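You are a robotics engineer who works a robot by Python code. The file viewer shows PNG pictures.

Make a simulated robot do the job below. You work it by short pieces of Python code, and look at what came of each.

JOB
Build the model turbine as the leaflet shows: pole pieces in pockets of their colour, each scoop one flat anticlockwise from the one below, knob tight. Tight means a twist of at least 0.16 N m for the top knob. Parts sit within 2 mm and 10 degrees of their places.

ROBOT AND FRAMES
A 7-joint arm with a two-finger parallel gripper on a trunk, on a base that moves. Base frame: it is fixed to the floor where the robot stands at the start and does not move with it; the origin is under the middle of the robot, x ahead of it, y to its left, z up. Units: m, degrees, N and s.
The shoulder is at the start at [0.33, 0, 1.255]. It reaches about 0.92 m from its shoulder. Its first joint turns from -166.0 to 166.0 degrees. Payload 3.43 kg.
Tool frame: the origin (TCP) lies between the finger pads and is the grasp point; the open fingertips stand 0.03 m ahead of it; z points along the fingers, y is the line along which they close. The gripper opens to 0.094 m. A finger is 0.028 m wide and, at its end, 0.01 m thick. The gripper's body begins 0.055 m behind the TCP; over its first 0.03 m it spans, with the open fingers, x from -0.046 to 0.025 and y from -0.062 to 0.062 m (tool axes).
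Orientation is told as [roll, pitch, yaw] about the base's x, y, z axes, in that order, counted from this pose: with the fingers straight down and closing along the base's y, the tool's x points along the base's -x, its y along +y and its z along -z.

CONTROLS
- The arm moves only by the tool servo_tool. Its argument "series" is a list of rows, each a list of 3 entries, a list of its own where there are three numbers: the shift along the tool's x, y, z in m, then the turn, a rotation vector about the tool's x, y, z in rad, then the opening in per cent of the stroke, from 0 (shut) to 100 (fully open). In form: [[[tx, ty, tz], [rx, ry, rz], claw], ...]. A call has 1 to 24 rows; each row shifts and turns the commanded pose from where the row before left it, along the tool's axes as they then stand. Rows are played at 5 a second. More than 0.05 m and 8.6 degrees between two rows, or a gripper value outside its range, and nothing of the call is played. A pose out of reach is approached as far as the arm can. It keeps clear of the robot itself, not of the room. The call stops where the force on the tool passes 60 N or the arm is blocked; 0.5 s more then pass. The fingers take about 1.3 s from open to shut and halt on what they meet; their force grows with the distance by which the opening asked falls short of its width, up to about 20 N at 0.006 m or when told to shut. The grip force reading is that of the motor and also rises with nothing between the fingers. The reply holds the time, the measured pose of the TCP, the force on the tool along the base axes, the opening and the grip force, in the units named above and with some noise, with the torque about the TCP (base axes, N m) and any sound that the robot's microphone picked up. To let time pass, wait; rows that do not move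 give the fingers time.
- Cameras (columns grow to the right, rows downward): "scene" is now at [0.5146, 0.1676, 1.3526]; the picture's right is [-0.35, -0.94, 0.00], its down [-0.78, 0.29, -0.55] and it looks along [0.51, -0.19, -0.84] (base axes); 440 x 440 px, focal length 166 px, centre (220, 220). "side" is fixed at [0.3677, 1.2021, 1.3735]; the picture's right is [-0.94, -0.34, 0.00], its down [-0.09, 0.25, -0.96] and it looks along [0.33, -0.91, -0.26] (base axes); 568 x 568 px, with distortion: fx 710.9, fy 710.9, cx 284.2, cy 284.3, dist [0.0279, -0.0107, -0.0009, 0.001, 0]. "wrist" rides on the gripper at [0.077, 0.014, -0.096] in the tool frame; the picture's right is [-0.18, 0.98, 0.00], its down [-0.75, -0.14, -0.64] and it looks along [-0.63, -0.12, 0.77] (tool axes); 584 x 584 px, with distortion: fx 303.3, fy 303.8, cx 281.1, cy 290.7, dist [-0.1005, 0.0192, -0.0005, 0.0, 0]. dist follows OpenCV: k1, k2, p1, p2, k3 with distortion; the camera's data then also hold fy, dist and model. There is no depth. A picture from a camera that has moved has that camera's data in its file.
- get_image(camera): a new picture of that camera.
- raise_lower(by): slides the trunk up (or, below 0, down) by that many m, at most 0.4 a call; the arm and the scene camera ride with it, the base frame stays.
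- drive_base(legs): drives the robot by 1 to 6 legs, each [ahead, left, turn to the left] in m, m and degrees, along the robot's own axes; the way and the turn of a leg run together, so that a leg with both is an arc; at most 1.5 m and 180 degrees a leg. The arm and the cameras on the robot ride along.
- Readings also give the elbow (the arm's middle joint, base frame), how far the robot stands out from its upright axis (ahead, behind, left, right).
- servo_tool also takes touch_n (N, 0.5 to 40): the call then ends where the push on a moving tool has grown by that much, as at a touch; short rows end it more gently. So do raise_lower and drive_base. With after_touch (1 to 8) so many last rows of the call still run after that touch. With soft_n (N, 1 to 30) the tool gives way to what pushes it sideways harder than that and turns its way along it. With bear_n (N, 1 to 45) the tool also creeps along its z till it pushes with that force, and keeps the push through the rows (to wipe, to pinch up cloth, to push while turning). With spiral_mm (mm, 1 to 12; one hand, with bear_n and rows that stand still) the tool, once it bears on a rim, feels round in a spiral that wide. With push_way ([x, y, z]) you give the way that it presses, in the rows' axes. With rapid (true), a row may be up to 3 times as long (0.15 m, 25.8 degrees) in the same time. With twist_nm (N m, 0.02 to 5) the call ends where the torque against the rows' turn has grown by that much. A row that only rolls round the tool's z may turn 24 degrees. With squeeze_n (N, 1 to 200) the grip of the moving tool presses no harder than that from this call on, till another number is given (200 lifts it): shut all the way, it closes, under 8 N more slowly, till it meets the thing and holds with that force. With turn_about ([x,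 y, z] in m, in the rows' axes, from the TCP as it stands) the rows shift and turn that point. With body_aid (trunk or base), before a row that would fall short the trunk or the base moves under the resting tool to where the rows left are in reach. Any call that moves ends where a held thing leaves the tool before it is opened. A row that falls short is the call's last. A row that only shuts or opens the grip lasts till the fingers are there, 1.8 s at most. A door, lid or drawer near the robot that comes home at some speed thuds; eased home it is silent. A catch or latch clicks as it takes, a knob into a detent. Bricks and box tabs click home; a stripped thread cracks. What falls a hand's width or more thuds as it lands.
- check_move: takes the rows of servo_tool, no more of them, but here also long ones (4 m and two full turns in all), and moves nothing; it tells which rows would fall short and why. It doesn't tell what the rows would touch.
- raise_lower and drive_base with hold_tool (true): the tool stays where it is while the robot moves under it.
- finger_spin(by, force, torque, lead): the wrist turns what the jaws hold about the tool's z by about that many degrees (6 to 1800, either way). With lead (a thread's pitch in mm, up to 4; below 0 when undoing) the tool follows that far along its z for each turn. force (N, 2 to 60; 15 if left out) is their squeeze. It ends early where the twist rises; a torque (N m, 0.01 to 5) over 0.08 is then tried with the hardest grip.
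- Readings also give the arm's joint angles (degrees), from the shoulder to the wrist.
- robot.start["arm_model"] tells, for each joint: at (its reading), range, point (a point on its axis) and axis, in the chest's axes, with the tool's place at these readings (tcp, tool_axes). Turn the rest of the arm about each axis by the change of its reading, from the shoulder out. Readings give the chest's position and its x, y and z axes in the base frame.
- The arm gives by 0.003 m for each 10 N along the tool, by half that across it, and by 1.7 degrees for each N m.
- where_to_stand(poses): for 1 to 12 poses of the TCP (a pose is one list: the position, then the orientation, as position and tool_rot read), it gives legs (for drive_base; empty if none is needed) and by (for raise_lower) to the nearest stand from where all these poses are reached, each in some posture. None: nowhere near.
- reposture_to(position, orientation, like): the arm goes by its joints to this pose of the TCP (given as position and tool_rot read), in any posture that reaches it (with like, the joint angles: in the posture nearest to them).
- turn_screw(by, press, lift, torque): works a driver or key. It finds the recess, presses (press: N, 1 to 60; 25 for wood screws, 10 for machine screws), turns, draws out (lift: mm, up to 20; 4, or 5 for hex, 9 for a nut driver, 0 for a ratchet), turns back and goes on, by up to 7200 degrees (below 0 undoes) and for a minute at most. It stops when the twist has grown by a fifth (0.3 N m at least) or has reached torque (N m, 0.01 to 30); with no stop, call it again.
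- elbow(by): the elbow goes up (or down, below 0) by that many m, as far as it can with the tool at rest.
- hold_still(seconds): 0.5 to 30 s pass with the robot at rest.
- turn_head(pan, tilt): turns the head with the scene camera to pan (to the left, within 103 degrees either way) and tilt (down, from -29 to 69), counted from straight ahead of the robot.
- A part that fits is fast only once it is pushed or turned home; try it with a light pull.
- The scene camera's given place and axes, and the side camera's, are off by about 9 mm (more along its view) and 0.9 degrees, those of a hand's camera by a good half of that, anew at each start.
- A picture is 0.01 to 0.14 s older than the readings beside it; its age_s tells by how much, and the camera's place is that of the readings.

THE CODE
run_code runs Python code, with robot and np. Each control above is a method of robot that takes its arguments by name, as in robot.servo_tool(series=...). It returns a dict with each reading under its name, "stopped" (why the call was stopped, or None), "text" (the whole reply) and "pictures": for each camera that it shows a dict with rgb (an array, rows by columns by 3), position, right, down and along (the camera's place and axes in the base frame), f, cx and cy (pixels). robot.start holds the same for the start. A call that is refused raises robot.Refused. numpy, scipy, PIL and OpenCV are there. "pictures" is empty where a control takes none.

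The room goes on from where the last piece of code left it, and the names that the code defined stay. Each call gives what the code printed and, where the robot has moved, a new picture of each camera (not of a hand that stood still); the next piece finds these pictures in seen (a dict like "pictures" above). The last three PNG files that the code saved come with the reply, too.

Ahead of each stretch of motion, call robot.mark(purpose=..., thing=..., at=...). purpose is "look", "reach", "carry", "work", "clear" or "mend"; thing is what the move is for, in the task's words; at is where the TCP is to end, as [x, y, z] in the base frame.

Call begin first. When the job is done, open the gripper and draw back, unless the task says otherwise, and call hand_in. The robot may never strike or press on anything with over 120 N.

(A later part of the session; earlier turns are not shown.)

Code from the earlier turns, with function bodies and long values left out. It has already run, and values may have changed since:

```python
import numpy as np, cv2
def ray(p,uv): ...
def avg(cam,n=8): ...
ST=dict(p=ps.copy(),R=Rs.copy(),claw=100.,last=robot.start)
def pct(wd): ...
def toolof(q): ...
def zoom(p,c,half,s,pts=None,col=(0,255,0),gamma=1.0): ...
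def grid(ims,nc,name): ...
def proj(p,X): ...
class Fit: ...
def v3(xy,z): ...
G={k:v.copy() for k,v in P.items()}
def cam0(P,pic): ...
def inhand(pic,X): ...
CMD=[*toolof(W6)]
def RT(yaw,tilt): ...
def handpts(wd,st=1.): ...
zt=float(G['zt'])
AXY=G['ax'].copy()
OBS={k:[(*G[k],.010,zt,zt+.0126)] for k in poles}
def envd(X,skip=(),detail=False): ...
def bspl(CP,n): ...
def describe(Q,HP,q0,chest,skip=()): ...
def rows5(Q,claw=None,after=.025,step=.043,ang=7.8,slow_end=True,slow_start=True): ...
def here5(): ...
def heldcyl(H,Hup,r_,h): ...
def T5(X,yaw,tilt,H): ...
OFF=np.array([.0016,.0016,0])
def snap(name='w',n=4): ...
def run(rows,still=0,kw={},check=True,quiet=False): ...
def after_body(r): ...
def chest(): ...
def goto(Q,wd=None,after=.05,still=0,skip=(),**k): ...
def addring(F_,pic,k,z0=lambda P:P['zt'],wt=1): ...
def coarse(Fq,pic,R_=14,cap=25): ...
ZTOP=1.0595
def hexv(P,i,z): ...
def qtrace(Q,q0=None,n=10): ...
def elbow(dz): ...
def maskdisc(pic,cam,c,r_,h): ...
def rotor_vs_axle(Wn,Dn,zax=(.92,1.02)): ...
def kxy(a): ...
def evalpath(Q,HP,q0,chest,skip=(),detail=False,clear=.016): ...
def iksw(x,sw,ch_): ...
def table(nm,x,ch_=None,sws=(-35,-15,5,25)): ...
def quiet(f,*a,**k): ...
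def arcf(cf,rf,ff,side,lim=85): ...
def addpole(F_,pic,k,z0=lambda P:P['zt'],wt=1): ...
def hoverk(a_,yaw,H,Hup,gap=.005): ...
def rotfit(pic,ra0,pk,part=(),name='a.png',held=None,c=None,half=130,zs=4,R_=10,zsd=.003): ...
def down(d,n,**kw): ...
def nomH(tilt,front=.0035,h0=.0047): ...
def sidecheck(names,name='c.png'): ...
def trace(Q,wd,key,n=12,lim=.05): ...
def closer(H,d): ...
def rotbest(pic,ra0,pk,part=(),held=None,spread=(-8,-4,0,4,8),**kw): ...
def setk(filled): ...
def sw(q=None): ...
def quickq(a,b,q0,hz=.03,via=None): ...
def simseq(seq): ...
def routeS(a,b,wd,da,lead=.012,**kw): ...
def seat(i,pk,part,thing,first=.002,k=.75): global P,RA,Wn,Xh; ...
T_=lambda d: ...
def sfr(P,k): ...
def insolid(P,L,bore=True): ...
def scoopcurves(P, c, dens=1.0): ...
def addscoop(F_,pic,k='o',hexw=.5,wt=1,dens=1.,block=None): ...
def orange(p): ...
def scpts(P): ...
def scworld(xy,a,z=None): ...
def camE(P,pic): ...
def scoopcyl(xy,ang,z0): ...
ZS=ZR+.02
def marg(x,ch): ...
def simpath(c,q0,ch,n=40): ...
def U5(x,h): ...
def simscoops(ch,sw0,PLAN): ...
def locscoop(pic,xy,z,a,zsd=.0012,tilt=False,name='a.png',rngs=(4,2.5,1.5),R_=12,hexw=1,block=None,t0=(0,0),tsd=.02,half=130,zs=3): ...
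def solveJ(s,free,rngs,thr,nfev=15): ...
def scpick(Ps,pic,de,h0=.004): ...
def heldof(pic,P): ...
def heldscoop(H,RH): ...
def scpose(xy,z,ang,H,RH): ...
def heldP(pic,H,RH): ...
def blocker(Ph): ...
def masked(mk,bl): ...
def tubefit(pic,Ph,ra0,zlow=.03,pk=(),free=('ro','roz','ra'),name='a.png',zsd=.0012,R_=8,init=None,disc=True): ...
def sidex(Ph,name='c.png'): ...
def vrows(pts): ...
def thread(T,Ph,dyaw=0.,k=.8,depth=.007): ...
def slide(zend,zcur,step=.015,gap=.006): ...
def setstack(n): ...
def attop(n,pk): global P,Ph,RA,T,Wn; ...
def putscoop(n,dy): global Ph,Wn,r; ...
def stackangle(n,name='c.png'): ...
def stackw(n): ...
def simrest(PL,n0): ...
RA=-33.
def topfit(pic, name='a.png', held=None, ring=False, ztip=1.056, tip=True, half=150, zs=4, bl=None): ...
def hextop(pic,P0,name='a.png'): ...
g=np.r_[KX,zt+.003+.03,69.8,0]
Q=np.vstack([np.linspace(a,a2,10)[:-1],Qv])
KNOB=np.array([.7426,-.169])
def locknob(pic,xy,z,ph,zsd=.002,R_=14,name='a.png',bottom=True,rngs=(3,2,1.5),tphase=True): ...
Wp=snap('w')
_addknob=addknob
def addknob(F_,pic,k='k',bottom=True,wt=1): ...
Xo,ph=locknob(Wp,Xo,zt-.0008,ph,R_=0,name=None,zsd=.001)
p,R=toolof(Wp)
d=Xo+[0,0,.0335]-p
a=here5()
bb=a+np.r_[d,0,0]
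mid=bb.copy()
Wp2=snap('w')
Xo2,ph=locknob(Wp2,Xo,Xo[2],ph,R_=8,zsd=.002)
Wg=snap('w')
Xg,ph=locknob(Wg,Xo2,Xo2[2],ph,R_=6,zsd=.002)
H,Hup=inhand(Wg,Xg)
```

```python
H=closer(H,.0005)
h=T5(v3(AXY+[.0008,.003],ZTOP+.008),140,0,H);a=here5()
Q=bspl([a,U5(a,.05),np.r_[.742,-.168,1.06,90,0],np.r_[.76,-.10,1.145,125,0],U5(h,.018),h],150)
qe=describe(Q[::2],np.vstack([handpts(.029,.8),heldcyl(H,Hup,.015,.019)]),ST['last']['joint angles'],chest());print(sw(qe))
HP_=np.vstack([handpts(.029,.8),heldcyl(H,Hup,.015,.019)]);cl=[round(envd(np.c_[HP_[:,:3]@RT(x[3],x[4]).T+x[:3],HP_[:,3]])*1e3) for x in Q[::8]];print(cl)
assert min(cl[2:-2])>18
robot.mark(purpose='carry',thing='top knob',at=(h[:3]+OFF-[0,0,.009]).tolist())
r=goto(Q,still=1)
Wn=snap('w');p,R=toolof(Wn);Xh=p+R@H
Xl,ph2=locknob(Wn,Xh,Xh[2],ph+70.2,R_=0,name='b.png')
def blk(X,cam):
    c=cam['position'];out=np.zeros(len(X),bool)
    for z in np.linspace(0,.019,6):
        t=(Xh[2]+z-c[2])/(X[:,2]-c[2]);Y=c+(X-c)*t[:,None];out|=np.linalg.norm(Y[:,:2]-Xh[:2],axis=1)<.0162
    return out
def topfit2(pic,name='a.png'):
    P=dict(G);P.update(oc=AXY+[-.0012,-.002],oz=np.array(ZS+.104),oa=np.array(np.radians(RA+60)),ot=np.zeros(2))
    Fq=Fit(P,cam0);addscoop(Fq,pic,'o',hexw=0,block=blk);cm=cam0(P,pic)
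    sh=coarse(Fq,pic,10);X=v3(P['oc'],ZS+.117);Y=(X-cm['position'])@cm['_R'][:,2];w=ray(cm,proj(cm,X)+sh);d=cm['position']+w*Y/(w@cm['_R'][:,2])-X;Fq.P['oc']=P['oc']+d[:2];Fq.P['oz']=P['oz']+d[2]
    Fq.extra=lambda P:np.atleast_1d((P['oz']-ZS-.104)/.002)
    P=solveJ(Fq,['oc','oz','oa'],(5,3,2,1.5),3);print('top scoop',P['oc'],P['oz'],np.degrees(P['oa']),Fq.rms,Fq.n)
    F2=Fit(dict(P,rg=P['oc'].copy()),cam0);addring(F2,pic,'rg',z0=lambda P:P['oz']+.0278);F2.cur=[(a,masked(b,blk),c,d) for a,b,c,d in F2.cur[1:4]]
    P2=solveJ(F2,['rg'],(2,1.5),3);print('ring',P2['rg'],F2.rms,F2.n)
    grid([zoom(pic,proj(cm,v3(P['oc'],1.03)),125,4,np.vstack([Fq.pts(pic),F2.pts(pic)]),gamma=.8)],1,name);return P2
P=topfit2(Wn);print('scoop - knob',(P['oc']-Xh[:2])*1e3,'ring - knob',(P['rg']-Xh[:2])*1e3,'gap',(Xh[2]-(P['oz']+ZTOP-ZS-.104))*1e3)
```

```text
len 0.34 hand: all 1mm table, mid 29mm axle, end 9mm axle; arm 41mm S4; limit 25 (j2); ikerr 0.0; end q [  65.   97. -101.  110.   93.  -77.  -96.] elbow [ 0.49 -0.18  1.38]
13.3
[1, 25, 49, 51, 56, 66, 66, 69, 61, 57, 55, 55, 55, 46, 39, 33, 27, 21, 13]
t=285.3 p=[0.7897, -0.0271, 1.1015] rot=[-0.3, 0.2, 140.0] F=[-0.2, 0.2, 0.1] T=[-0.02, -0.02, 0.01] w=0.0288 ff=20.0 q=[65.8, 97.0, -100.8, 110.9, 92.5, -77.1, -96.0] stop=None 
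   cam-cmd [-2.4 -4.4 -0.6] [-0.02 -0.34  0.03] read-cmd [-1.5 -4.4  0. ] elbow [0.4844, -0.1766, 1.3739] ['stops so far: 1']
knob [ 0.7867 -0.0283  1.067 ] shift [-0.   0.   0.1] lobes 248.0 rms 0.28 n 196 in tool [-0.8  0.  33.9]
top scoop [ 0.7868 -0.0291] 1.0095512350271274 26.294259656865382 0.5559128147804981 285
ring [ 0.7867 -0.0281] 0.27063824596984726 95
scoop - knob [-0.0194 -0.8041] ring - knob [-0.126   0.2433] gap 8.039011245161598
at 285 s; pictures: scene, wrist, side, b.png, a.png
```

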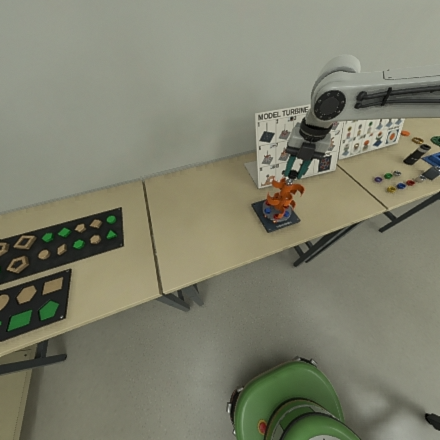

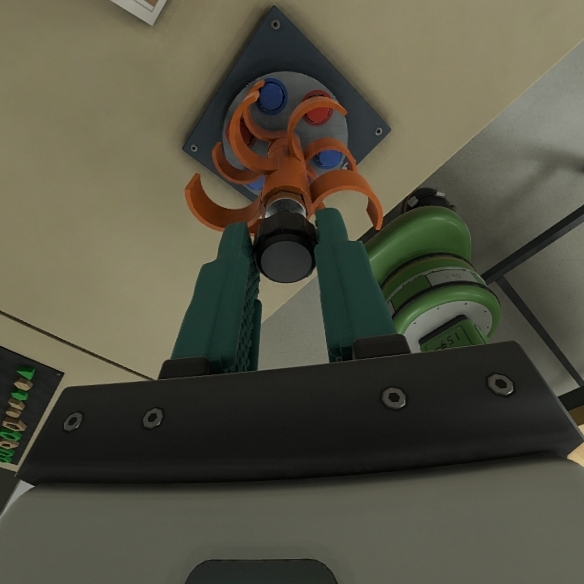

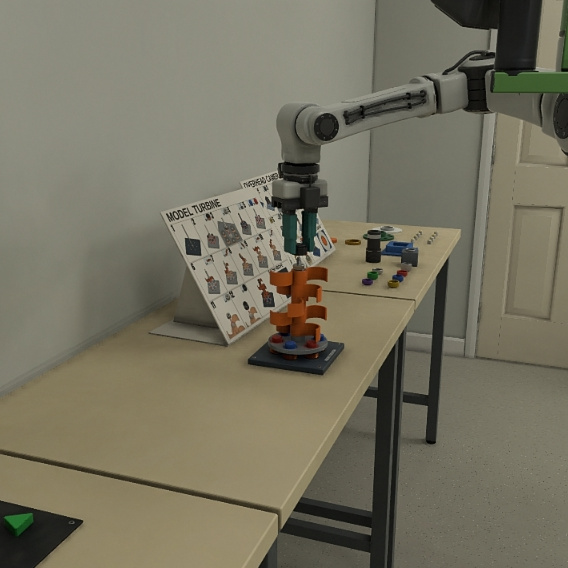

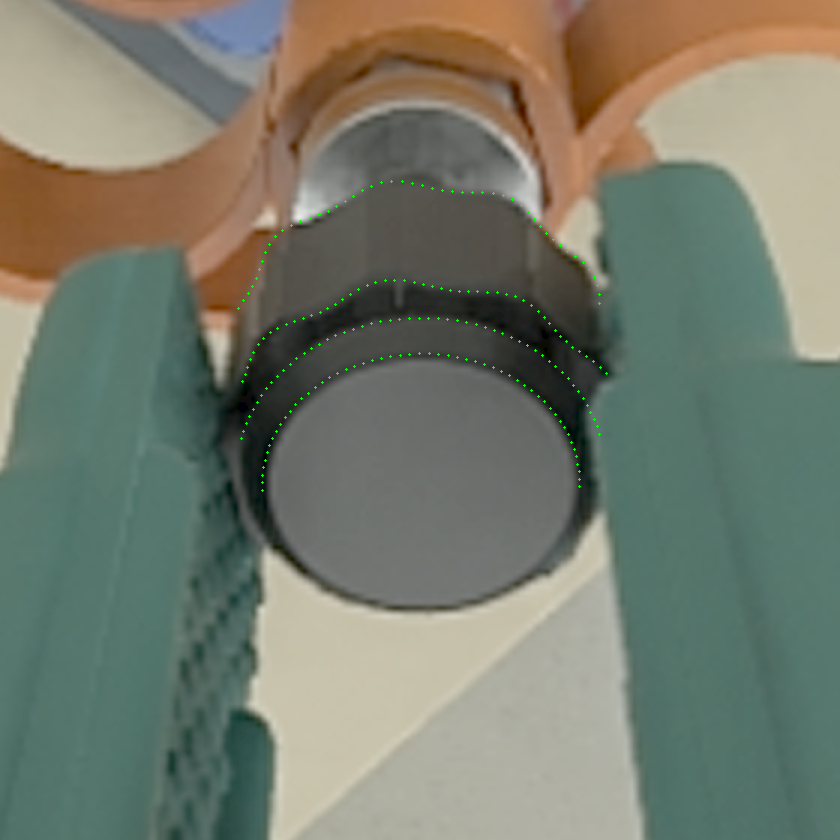

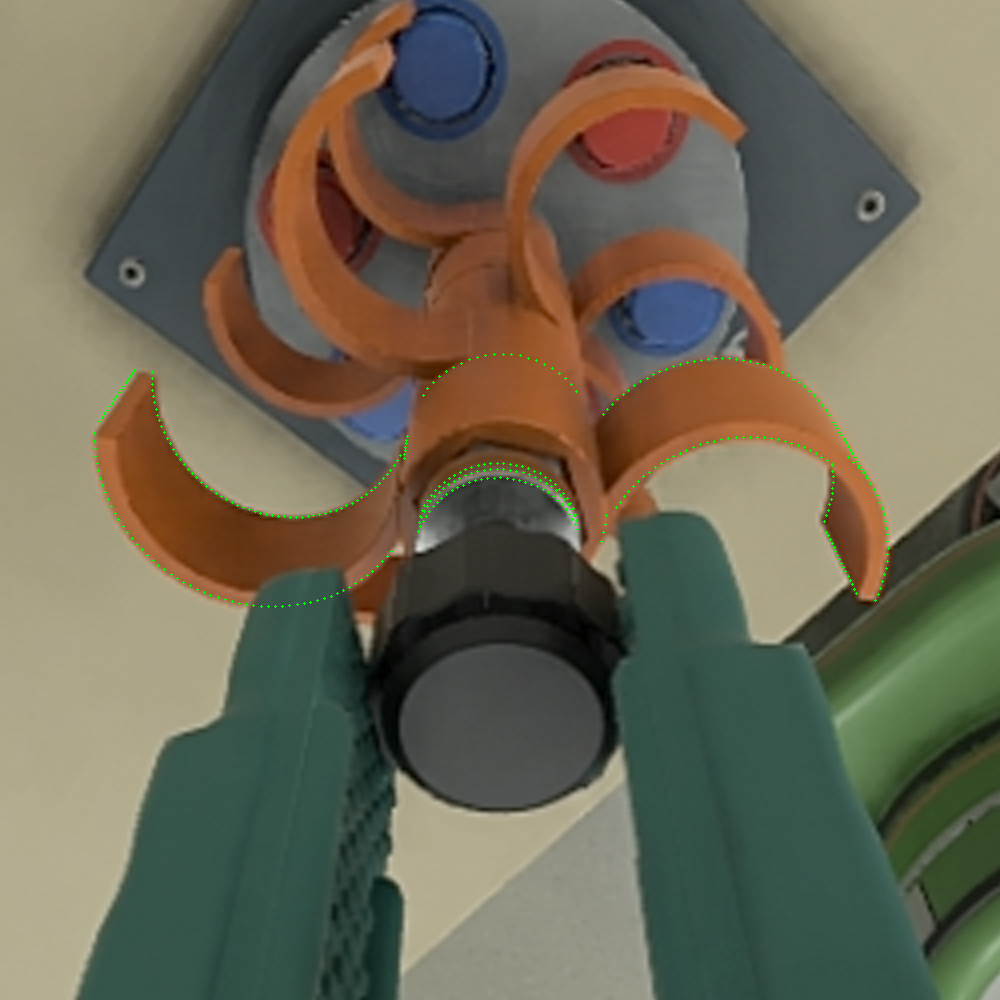

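```python
z0=CMD[0][2];zc0=toolof(Wn)[0][2];Ptop=P
r=run(vrows([np.array([0,0,-z]) for z in(.003,.006,.008,.01,.012,.014,.016,.018,.02,.022)]),kw=dict(touch_n=4,soft_n=1.5),check=False);print('sank',(z0-CMD[0][2])*1e3);print(r['text'])
def knobstate(name='a.png'):
    global Wn,Xh
    Wn=snap('w');p,R=toolof(Wn);Xh=p+R@H;P=topfit2(Wn,name)
    print('knob bottom under the tip %.1f mm'%((P['oz']+ZTOP-ZS-.104-Xh[2])*1e3),'scoop - knob',((P['oc']-Xh[:2])*1e3).round(1));return P
P=knobstate()
def sidezoom(name='c.png'):
    D=avg('side',5);D['name']='D';cm=cam0(G,D)
    pts=np.array([proj(cm,v3(AXY+s*np.array([.94,.34])*.02,z)) for s in(1,-1) for z in(1.0465,ZTOP)])
    grid([zoom(D,proj(cm,v3(AXY,1.055)),30,14,pts,gamma=.7)],1,name)
sidezoom()
```

```text
t=287.3 p=[0.7899, -0.0274, 1.0866] rot=[-0.3, 0.2, 139.9] F=[0.0, 1.4, -1.0] T=[0.02, -0.01, -0.01] w=0.0288 ff=19.2 q=[65.6, 95.6, -102.0, 110.4, 90.9, -76.5, -95.9] stop=stopped in row 8: the force on the tool changed by as much as was asked; the commanded pose now lies on the row's line, as far along as the tool got 
   cam-cmd [-2.3 -4.1  0.7] [ 0.   -0.4   0.06] read-cmd [-1.3 -4.7 -0.7] elbow [0.485, -0.1758, 1.3678] ['stops so far: 1']
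sank 14.210806562704237
t: 287.3
position: [0.7899, -0.0274, 1.0866]
tool_rot: [-0.3, 0.2, 139.9]
force: [0.0, 1.4, -1.0]
ft_torque: [0.02, -0.01, -0.01]
width: 0.0288
finger_force: 19.2
joint angles: [65.6, 95.6, -102.0, 110.4, 90.9, -76.5, -95.9]
elbow: [0.485, -0.1758, 1.3678]
joints allow a turn about the tool's z of: [270.0, -70.0]
trunk travel left (down, up): [-0.532, 0.078]
robot x, y, heading: [-0.0277, 0.1483, 0.1]
stands out: [0.892, 0.45, 0.307, 0.399]
chest position: [0.3007, 0.1452, 1.3361]
chest axes: [[1.0, -0.0028, -0.0002], [0.0028, 1.0, 0.0], [0.0002, 0.0, 1.0]]
head pan, tilt: [-20.6, 56.6]
stops so far: 1
stopped in row 8: the force on the tool changed by as much as was asked; the commanded pose now lies on the row's line, as far along as the tool got
top scoop [ 0.7864 -0.0287] 1.0113398430701939 26.33816413459653 0.4622109580194988 258
ring [ 0.7865 -0.0293] 0.4342549071739825 20
knob bottom under the tip 6.7 mm scoop - knob [-0.5 -0.7]
at 287 s; pictures: scene, wrist, side, a.png, c.png
```

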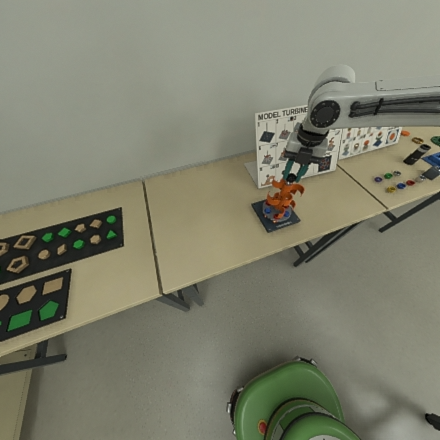

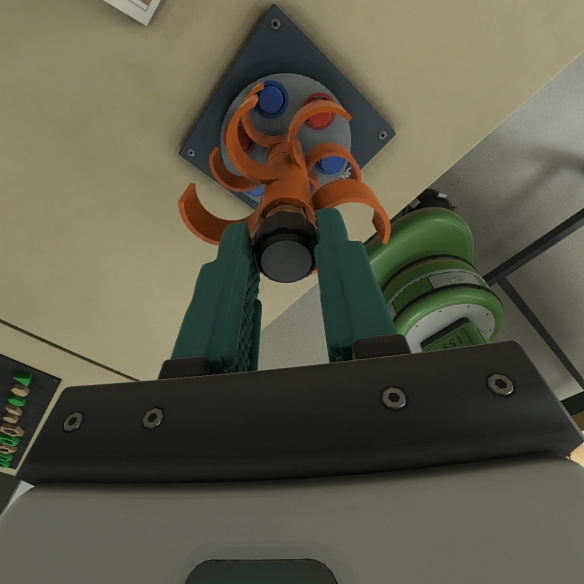

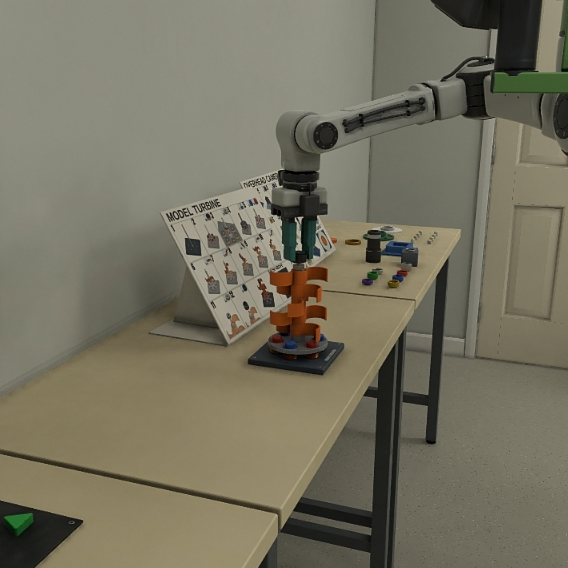

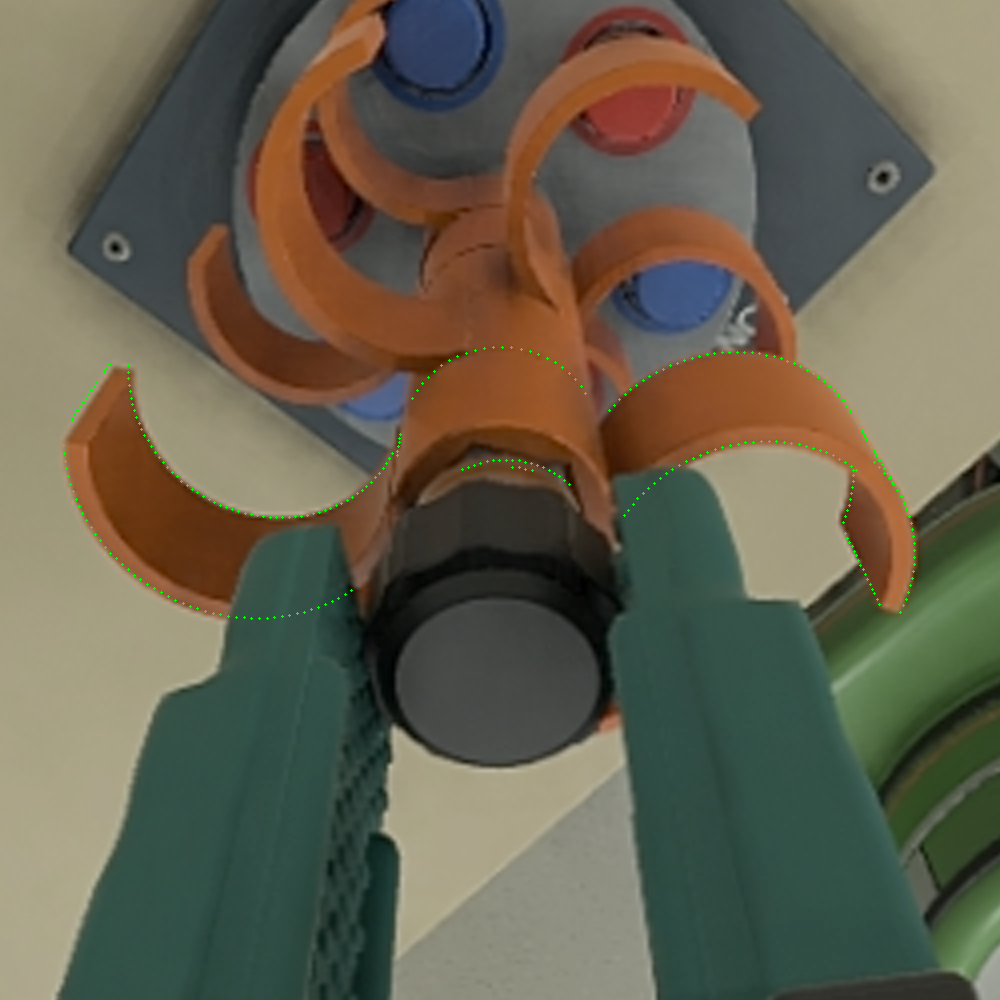

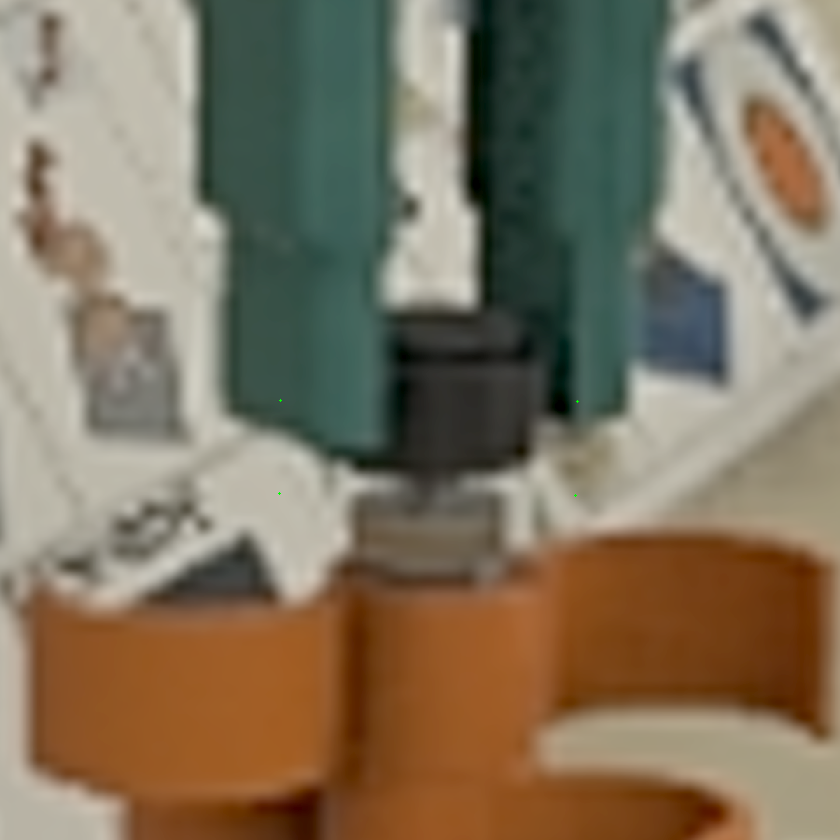

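```python
robot.mark(purpose='work',thing='top knob',at=(CMD[0]+OFF-[0,0,.0063]).tolist())
rows=[[[0,0,0],[0,0,float(np.radians(a_))],0.] for a_ in [12]+[23]*10+[12]]
print(robot.check_move(series=rows)['text'])
zr0=ST['last']['position'][2]
r=robot.servo_tool(series=rows,bear_n=3,twist_nm=.15,turn_about=[float(H[0]*.7),0.,0.]);after_body(r);print(r['text'])
P=knobstate();sidezoom()
```

```text
every row is in reach
t=290.7 p=[0.7882, -0.0258, 1.0853] rot=[0.2, 0.5, -114.2] F=[-0.8, 3.2, 3.1] T=[-0.01, 0.01, 0.02] w=0.0288 ff=20.1 q=[66.9, 83.7, -92.4, 110.4, 83.3, -89.5, 157.6] stop=None 
[-0.0277, 0.1483, 0.1] [0.3006, 0.1454, 1.3362] [0.4807, -0.1812, 1.2947] ['stops so far: 1']
t: 290.7
position: [0.7882, -0.0258, 1.0853]
tool_rot: [0.2, 0.5, -114.2]
force: [-0.8, 3.2, 3.1]
ft_torque: [-0.01, 0.01, 0.02]
width: 0.0288
finger_force: 20.1
joint angles: [66.9, 83.7, -92.4, 110.4, 83.3, -89.5, 157.6]
elbow: [0.4807, -0.1812, 1.2947]
joints allow a turn about the tool's z of: [10.0, -330.0]
trunk travel left (down, up): [-0.532, 0.078]
robot x, y, heading: [-0.0277, 0.1483, 0.1]
stands out: [0.887, 0.45, 0.307, 0.399]
chest position: [0.3006, 0.1454, 1.3362]
chest axes: [[1.0, -0.0027, -0.0001], [0.0027, 1.0, -0.0001], [0.0001, 0.0001, 1.0]]
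head pan, tilt: [-20.6, 56.6]
stops so far: 1
top scoop [ 0.7867 -0.0296] 1.0094000912164018 26.818800676445893 0.30573729043945314 174
Traceback (most recent call last):
  File "code194", line 24, in topfit2
    P2=solveJ(F2,['rg'],(2,1.5),3);print('ring',P2['rg'],F2.rms,F2.n)
  File "code150", line 21, in solveJ
    so=least_squares(lambda x:s.resid(un(x)),x0,loss='cauchy',f_scale=max(.3,rng/5),x_scale='jac',max_nfev=nfev); s.P=un(so.x)
  File "code150", line 21, in <lambda>
    so=least_squares(lambda x:s.resid(un(x)),x0,loss='cauchy',f_scale=max(.3,rng/5),x_scale='jac',max_nfev=nfev); s.P=un(so.x)
                              ~~~~~~~^^^^^^^
  File "code12", line 98, in resid
    return np.concatenate(out)
           ~~~~~~~~~~~~~~^^^^^
ValueError: need at least one array to concatenate
at 291 s; pictures: scene, wrist, side
```

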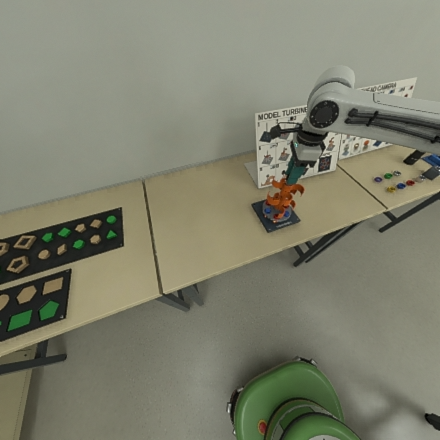

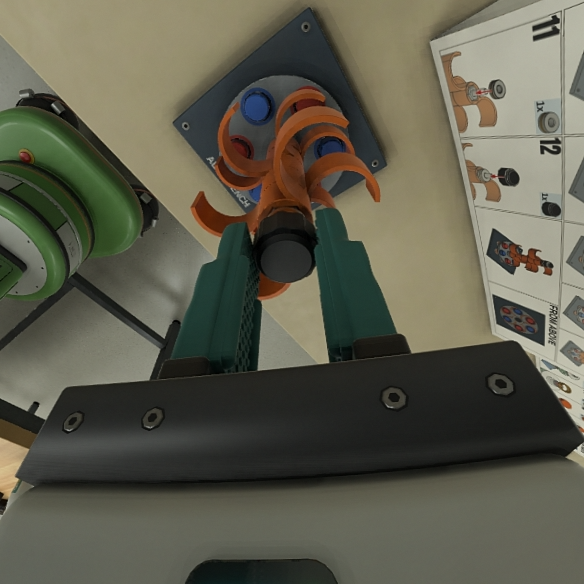

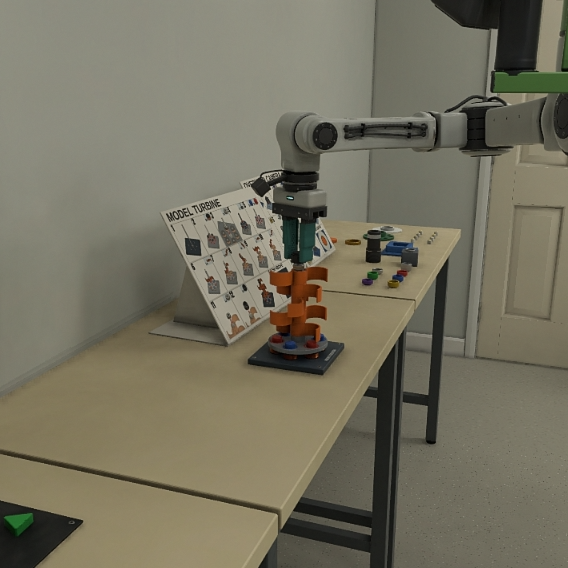

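```python
def topfit2(pic,name='a.png'):
    P=dict(G);P.update(oc=AXY+[-.0012,-.002],oz=np.array(ZS+.104),oa=np.array(np.radians(RA+60)),ot=np.zeros(2))
    Fq=Fit(P,cam0);addscoop(Fq,pic,'o',hexw=0,block=blk);cm=cam0(P,pic)
    sh=coarse(Fq,pic,10);X=v3(P['oc'],ZS+.117);Y=(X-cm['position'])@cm['_R'][:,2];w=ray(cm,proj(cm,X)+sh);d=cm['position']+w*Y/(w@cm['_R'][:,2])-X;Fq.P['oc']=P['oc']+d[:2];Fq.P['oz']=P['oz']+d[2]
    Fq.extra=lambda P:np.atleast_1d((P['oz']-ZS-.104)/.002)
    P=solveJ(Fq,['oc','oz','oa'],(5,3,2,1.5),3);print('top scoop',P['oc'],P['oz'],np.degrees(P['oa']),Fq.rms,Fq.n)
    grid([zoom(pic,proj(cm,v3(P['oc'],1.03)),125,4,Fq.pts(pic),gamma=.8)],1,name);return P
P=knobstate();sidezoom()
Xl,_=locknob(Wn,Xh,Xh[2],248-254.1,R_=0,name='b.png')
```

```text
top scoop [ 0.7867 -0.0296] 1.0093927768351647 26.82179497825283 0.3305377505707659 174
knob bottom under the tip 7.3 mm scoop - knob [-0.7 -0.6]
knob [ 0.7886 -0.0274  1.0555] shift [1.2 1.5 4.1] lobes -5.7 rms 0.29 n 184 in tool [ 1.2  0.5 29.9]
at 291 s; pictures: a.png, c.png, b.png
```

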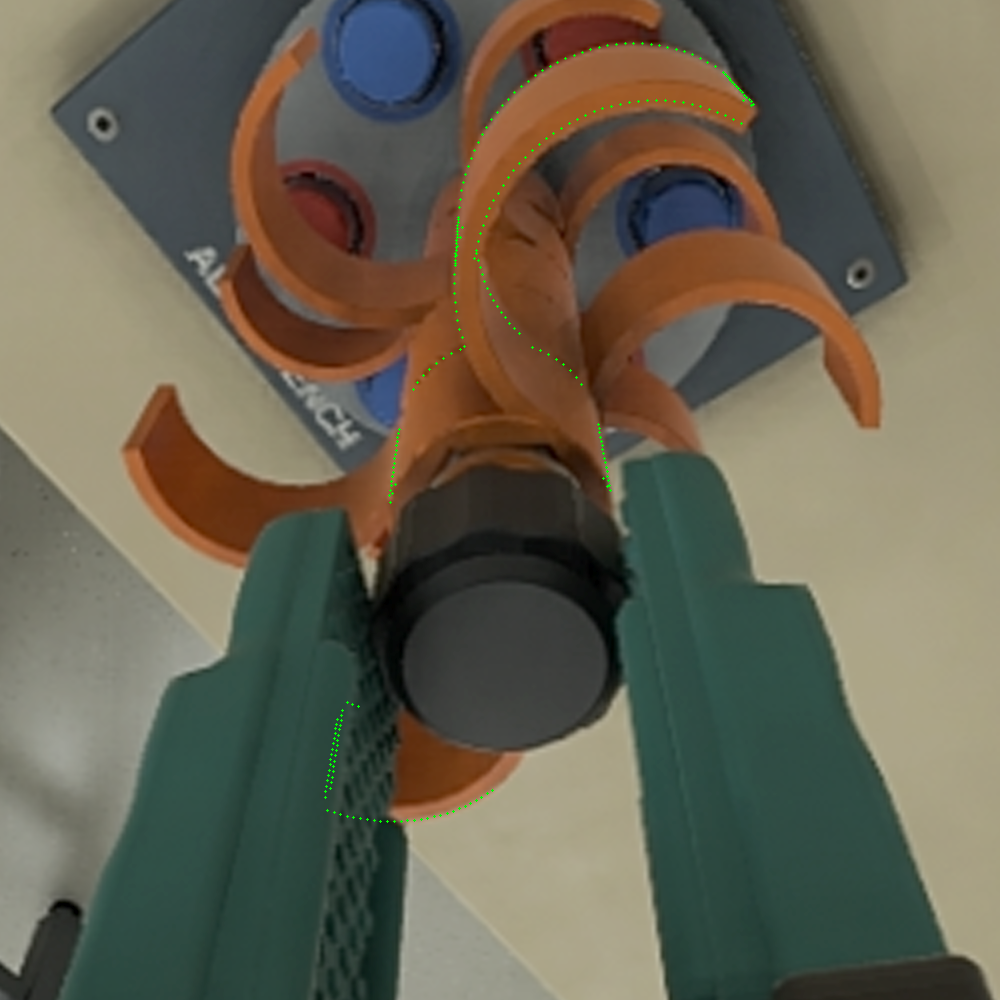

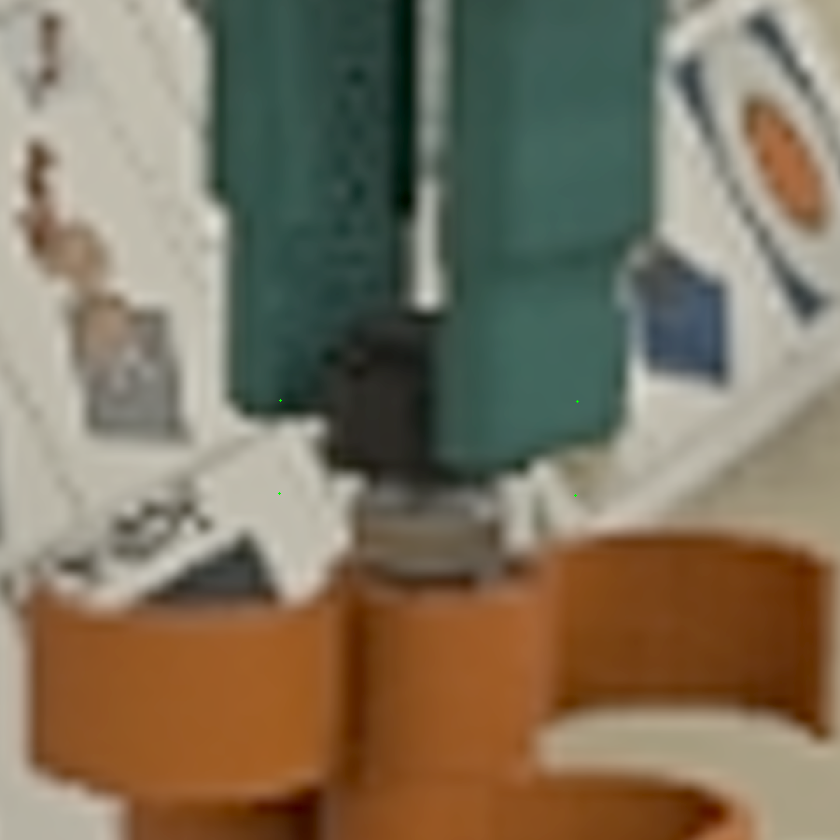

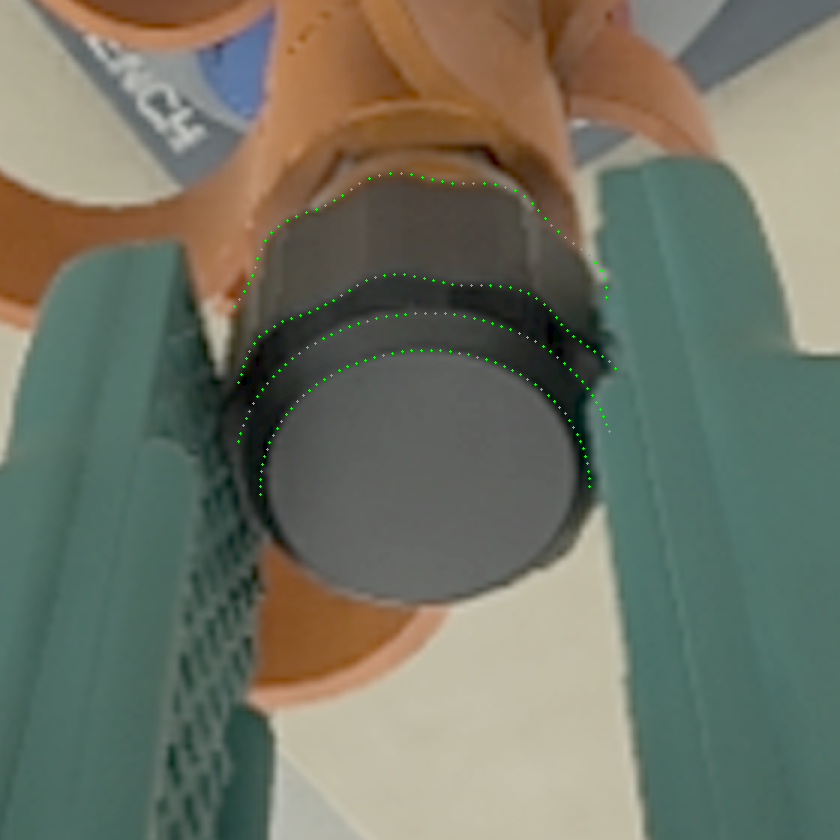

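```python
robot.mark(purpose='work',thing='top knob',at=(np.array(ST['last']['position'])-[0,0,.0055]).tolist())
r=robot.finger_spin(by=1800,force=15,torque=.24,lead=1.25);after_body(r);print(r['text']);ST['claw']=pct(r['width'])
sidezoom()
```

```text
t=357.6 p=[0.7896, -0.0276, 1.0833] rot=[-0.1, 0.0, -104.9] F=[-0.7, 1.2, 0.5] T=[-0.02, -0.02, -0.03] w=0.0446 ff=0.1 q=[62.0, 59.9, -71.2, 109.1, 65.0, -115.3, 141.1] stop=None 
[-0.0276, 0.1483, 0.1] [0.3018, 0.1451, 1.338] [0.4839, -0.1247, 1.1634] ['mean force: [-0.41, -0.13, -0.9]', 'stops so far: 1', 'fingers rolled: 1070.0', 'strokes: 7']
t: 357.6
position: [0.7896, -0.0276, 1.0833]
tool_rot: [-0.1, 0.0, -104.9]
force: [-0.7, 1.2, 0.5]
mean force: [-0.41, -0.13, -0.9]
ft_torque: [-0.02, -0.02, -0.03]
width: 0.0446
finger_force: 0.1
joint angles: [62.0, 59.9, -71.2, 109.1, 65.0, -115.3, 141.1]
elbow: [0.4839, -0.1247, 1.1634]
trunk travel left (down, up): [-0.532, 0.078]
robot x, y, heading: [-0.0276, 0.1483, 0.1]
stands out: [0.875, 0.45, 0.307, 0.357]
chest position: [0.3018, 0.1451, 1.338]
chest axes: [[1.0, -0.0028, -0.0002], [0.0028, 1.0, 0.0], [0.0002, 0.0, 1.0]]
head pan, tilt: [-20.6, 56.6]
stops so far: 1
fingers rolled: 1070.0
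strokes: 7
at 358 s; pictures: scene, wrist, side, c.png
```

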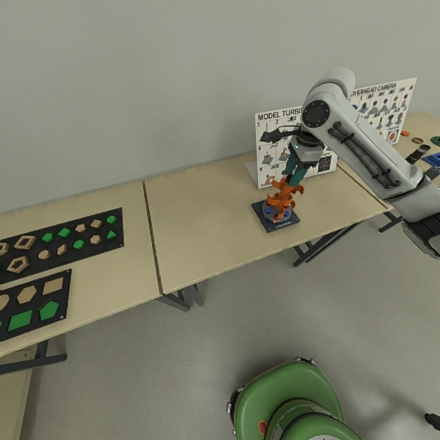

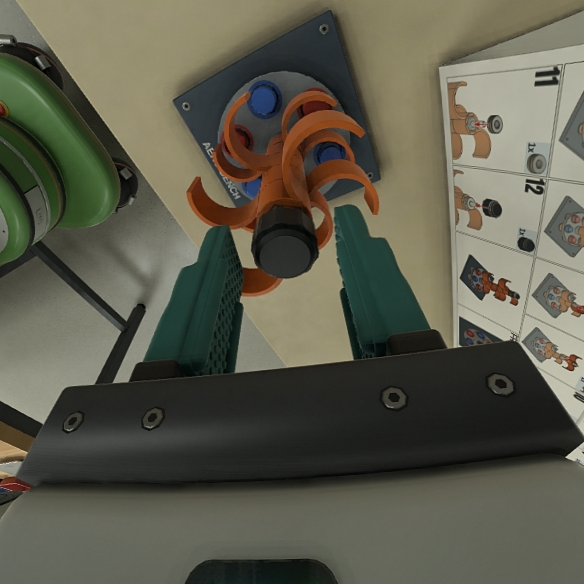

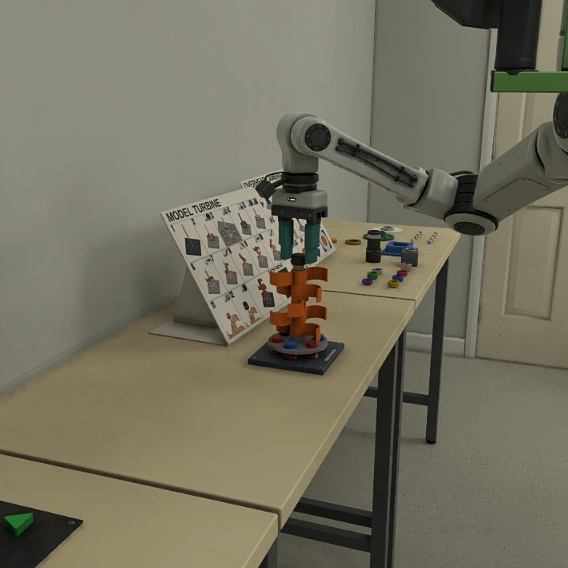

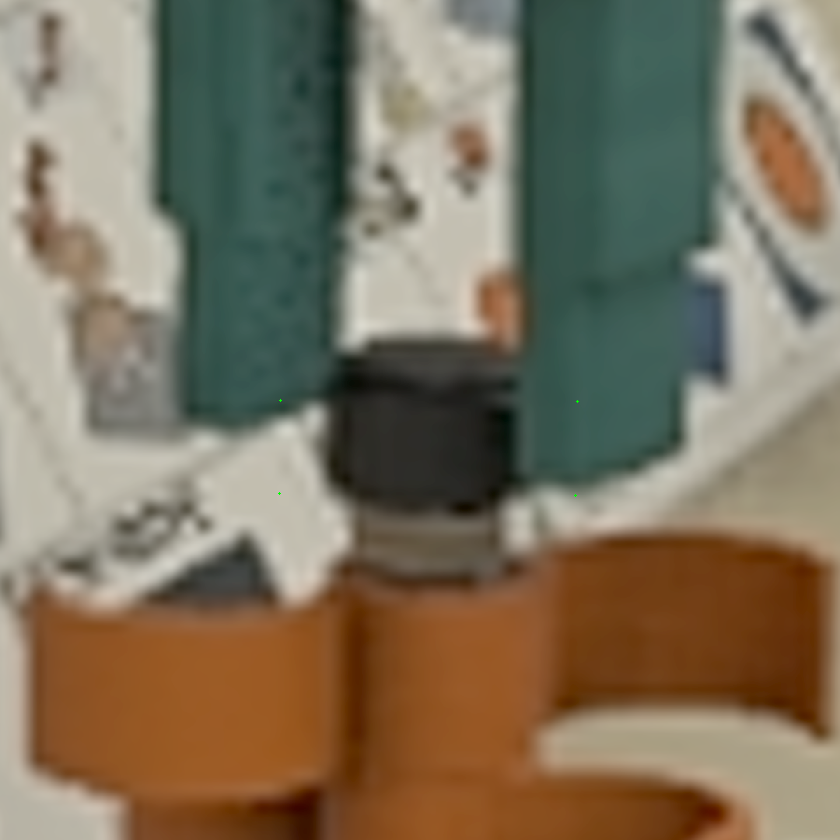

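```python
r=elbow(.16)
Wn=snap('w');p,R=toolof(Wn);X0=v3(AXY+[-.001,-.002],1.048)
Xl,ph3=locknob(Wn,X0,1.048,0,R_=8,name='b.png',zsd=.0007)
print(R.T@(Xl-p)*1e3)
```

```text
t=359.2 p=[0.7896, -0.0277, 1.083] rot=[-0.1, -0.1, -104.9] F=[-0.3, 0.2, 0.5] T=[-0.02, 0.04, -0.03] w=0.0446 ff=0.0 q=[66.6, 86.2, -95.1, 110.0, 84.8, -86.6, 148.5] stop=None 
   cam-cmd [-0.1 -0.4  0. ] elbow [0.4813, -0.1825, 1.3131] ['stops so far: 1']
knob [ 0.7878 -0.0294  1.0481] shift [ 0.6 -0.5  0.1] lobes 4.2 rms 0.34 n 205 in tool [ 0.5 -0.1 35.6]
[ 0.5383 -0.0546 35.6139]
at 359 s; pictures: scene, wrist, side, b.png
```

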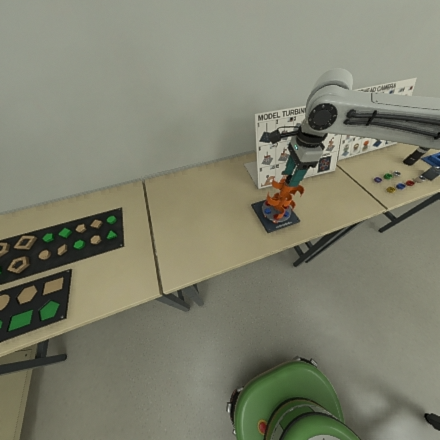

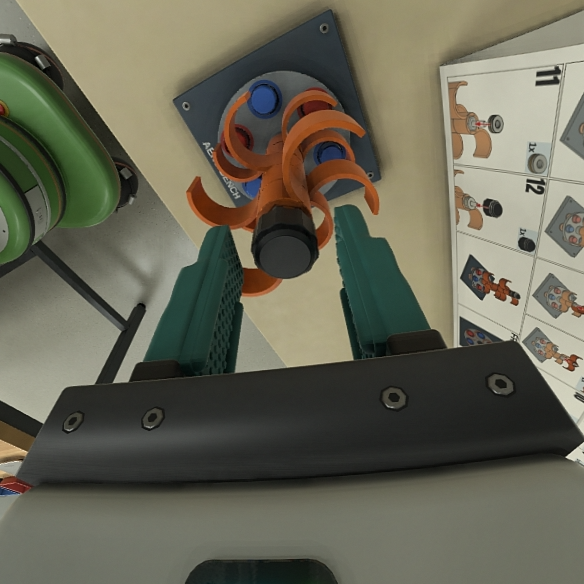

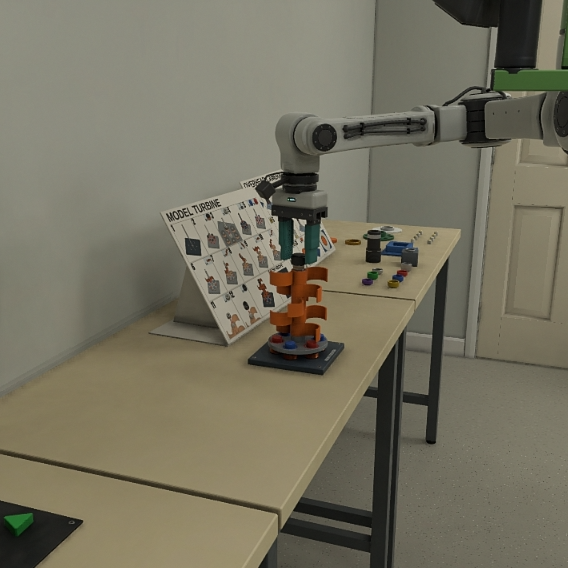

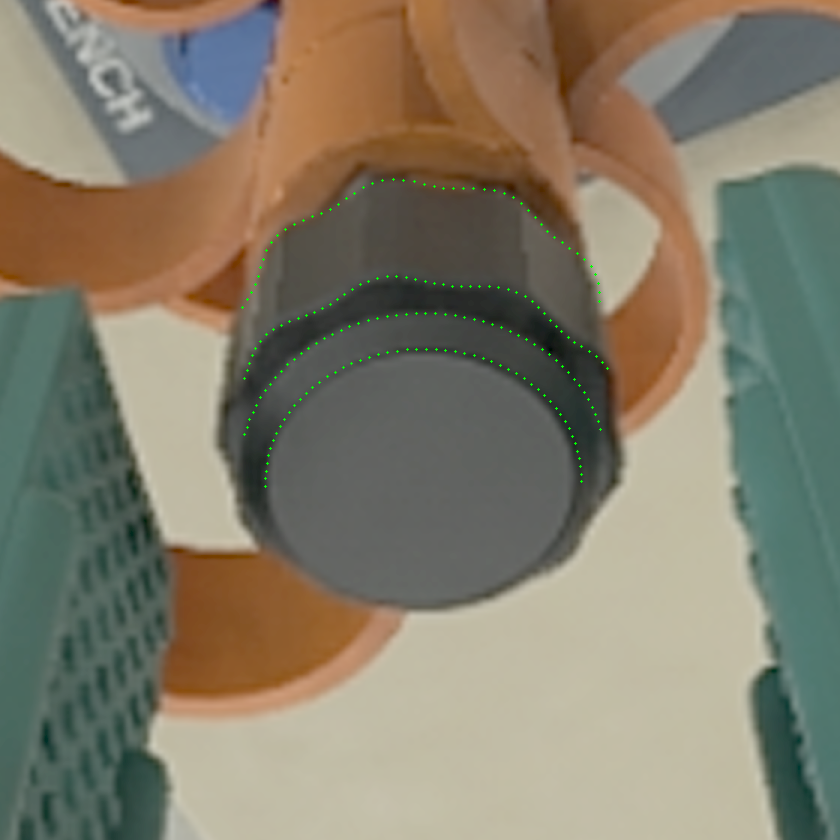

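```python
robot.mark(purpose='work',thing='top knob',at=(np.array(ST['last']['position'])-[0,0,.002]).tolist())
r=robot.finger_spin(by=900,force=15,torque=.24,lead=1.25);after_body(r);print(r['text']);ST['claw']=pct(r['width'])
sidezoom()
```

```text
t=384.0 p=[0.7898, -0.0274, 1.0836] rot=[0.0, 0.2, -41.9] F=[0.3, 0.2, 0.8] T=[0.0, 0.0, -0.02] w=0.0446 ff=0.1 q=[66.2, 74.2, -85.0, 109.7, 76.8, -99.9, 83.4] stop=the twist at the wrist rose to the torque asked for 
[-0.0277, 0.1483, 0.1] [0.3009, 0.1464, 1.3379] [0.4785, -0.1678, 1.2409] ['mean force: [0.64, -0.27, 0.3]', 'stops so far: 1', 'fingers rolled: 127.0', 'strokes: 3', 'stopped: the twist at the wrist rose to the torque asked for']
t: 384.0
position: [0.7898, -0.0274, 1.0836]
tool_rot: [0.0, 0.2, -41.9]
force: [0.3, 0.2, 0.8]
mean force: [0.64, -0.27, 0.3]
ft_torque: [0.0, 0.0, -0.02]
width: 0.0446
finger_force: 0.1
joint angles: [66.2, 74.2, -85.0, 109.7, 76.8, -99.9, 83.4]
elbow: [0.4785, -0.1678, 1.2409]
trunk travel left (down, up): [-0.535, 0.075]
robot x, y, heading: [-0.0277, 0.1483, 0.1]
stands out: [0.87, 0.45, 0.307, 0.393]
chest position: [0.3009, 0.1464, 1.3379]
chest axes: [[1.0, -0.0028, -0.0002], [0.0028, 1.0, 0.0001], [0.0002, -0.0001, 1.0]]
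head pan, tilt: [-20.6, 56.6]
stops so far: 1
fingers rolled: 127.0
strokes: 3
stopped: the twist at the wrist rose to the torque asked for
at 384 s; pictures: scene, wrist, side, c.png
```

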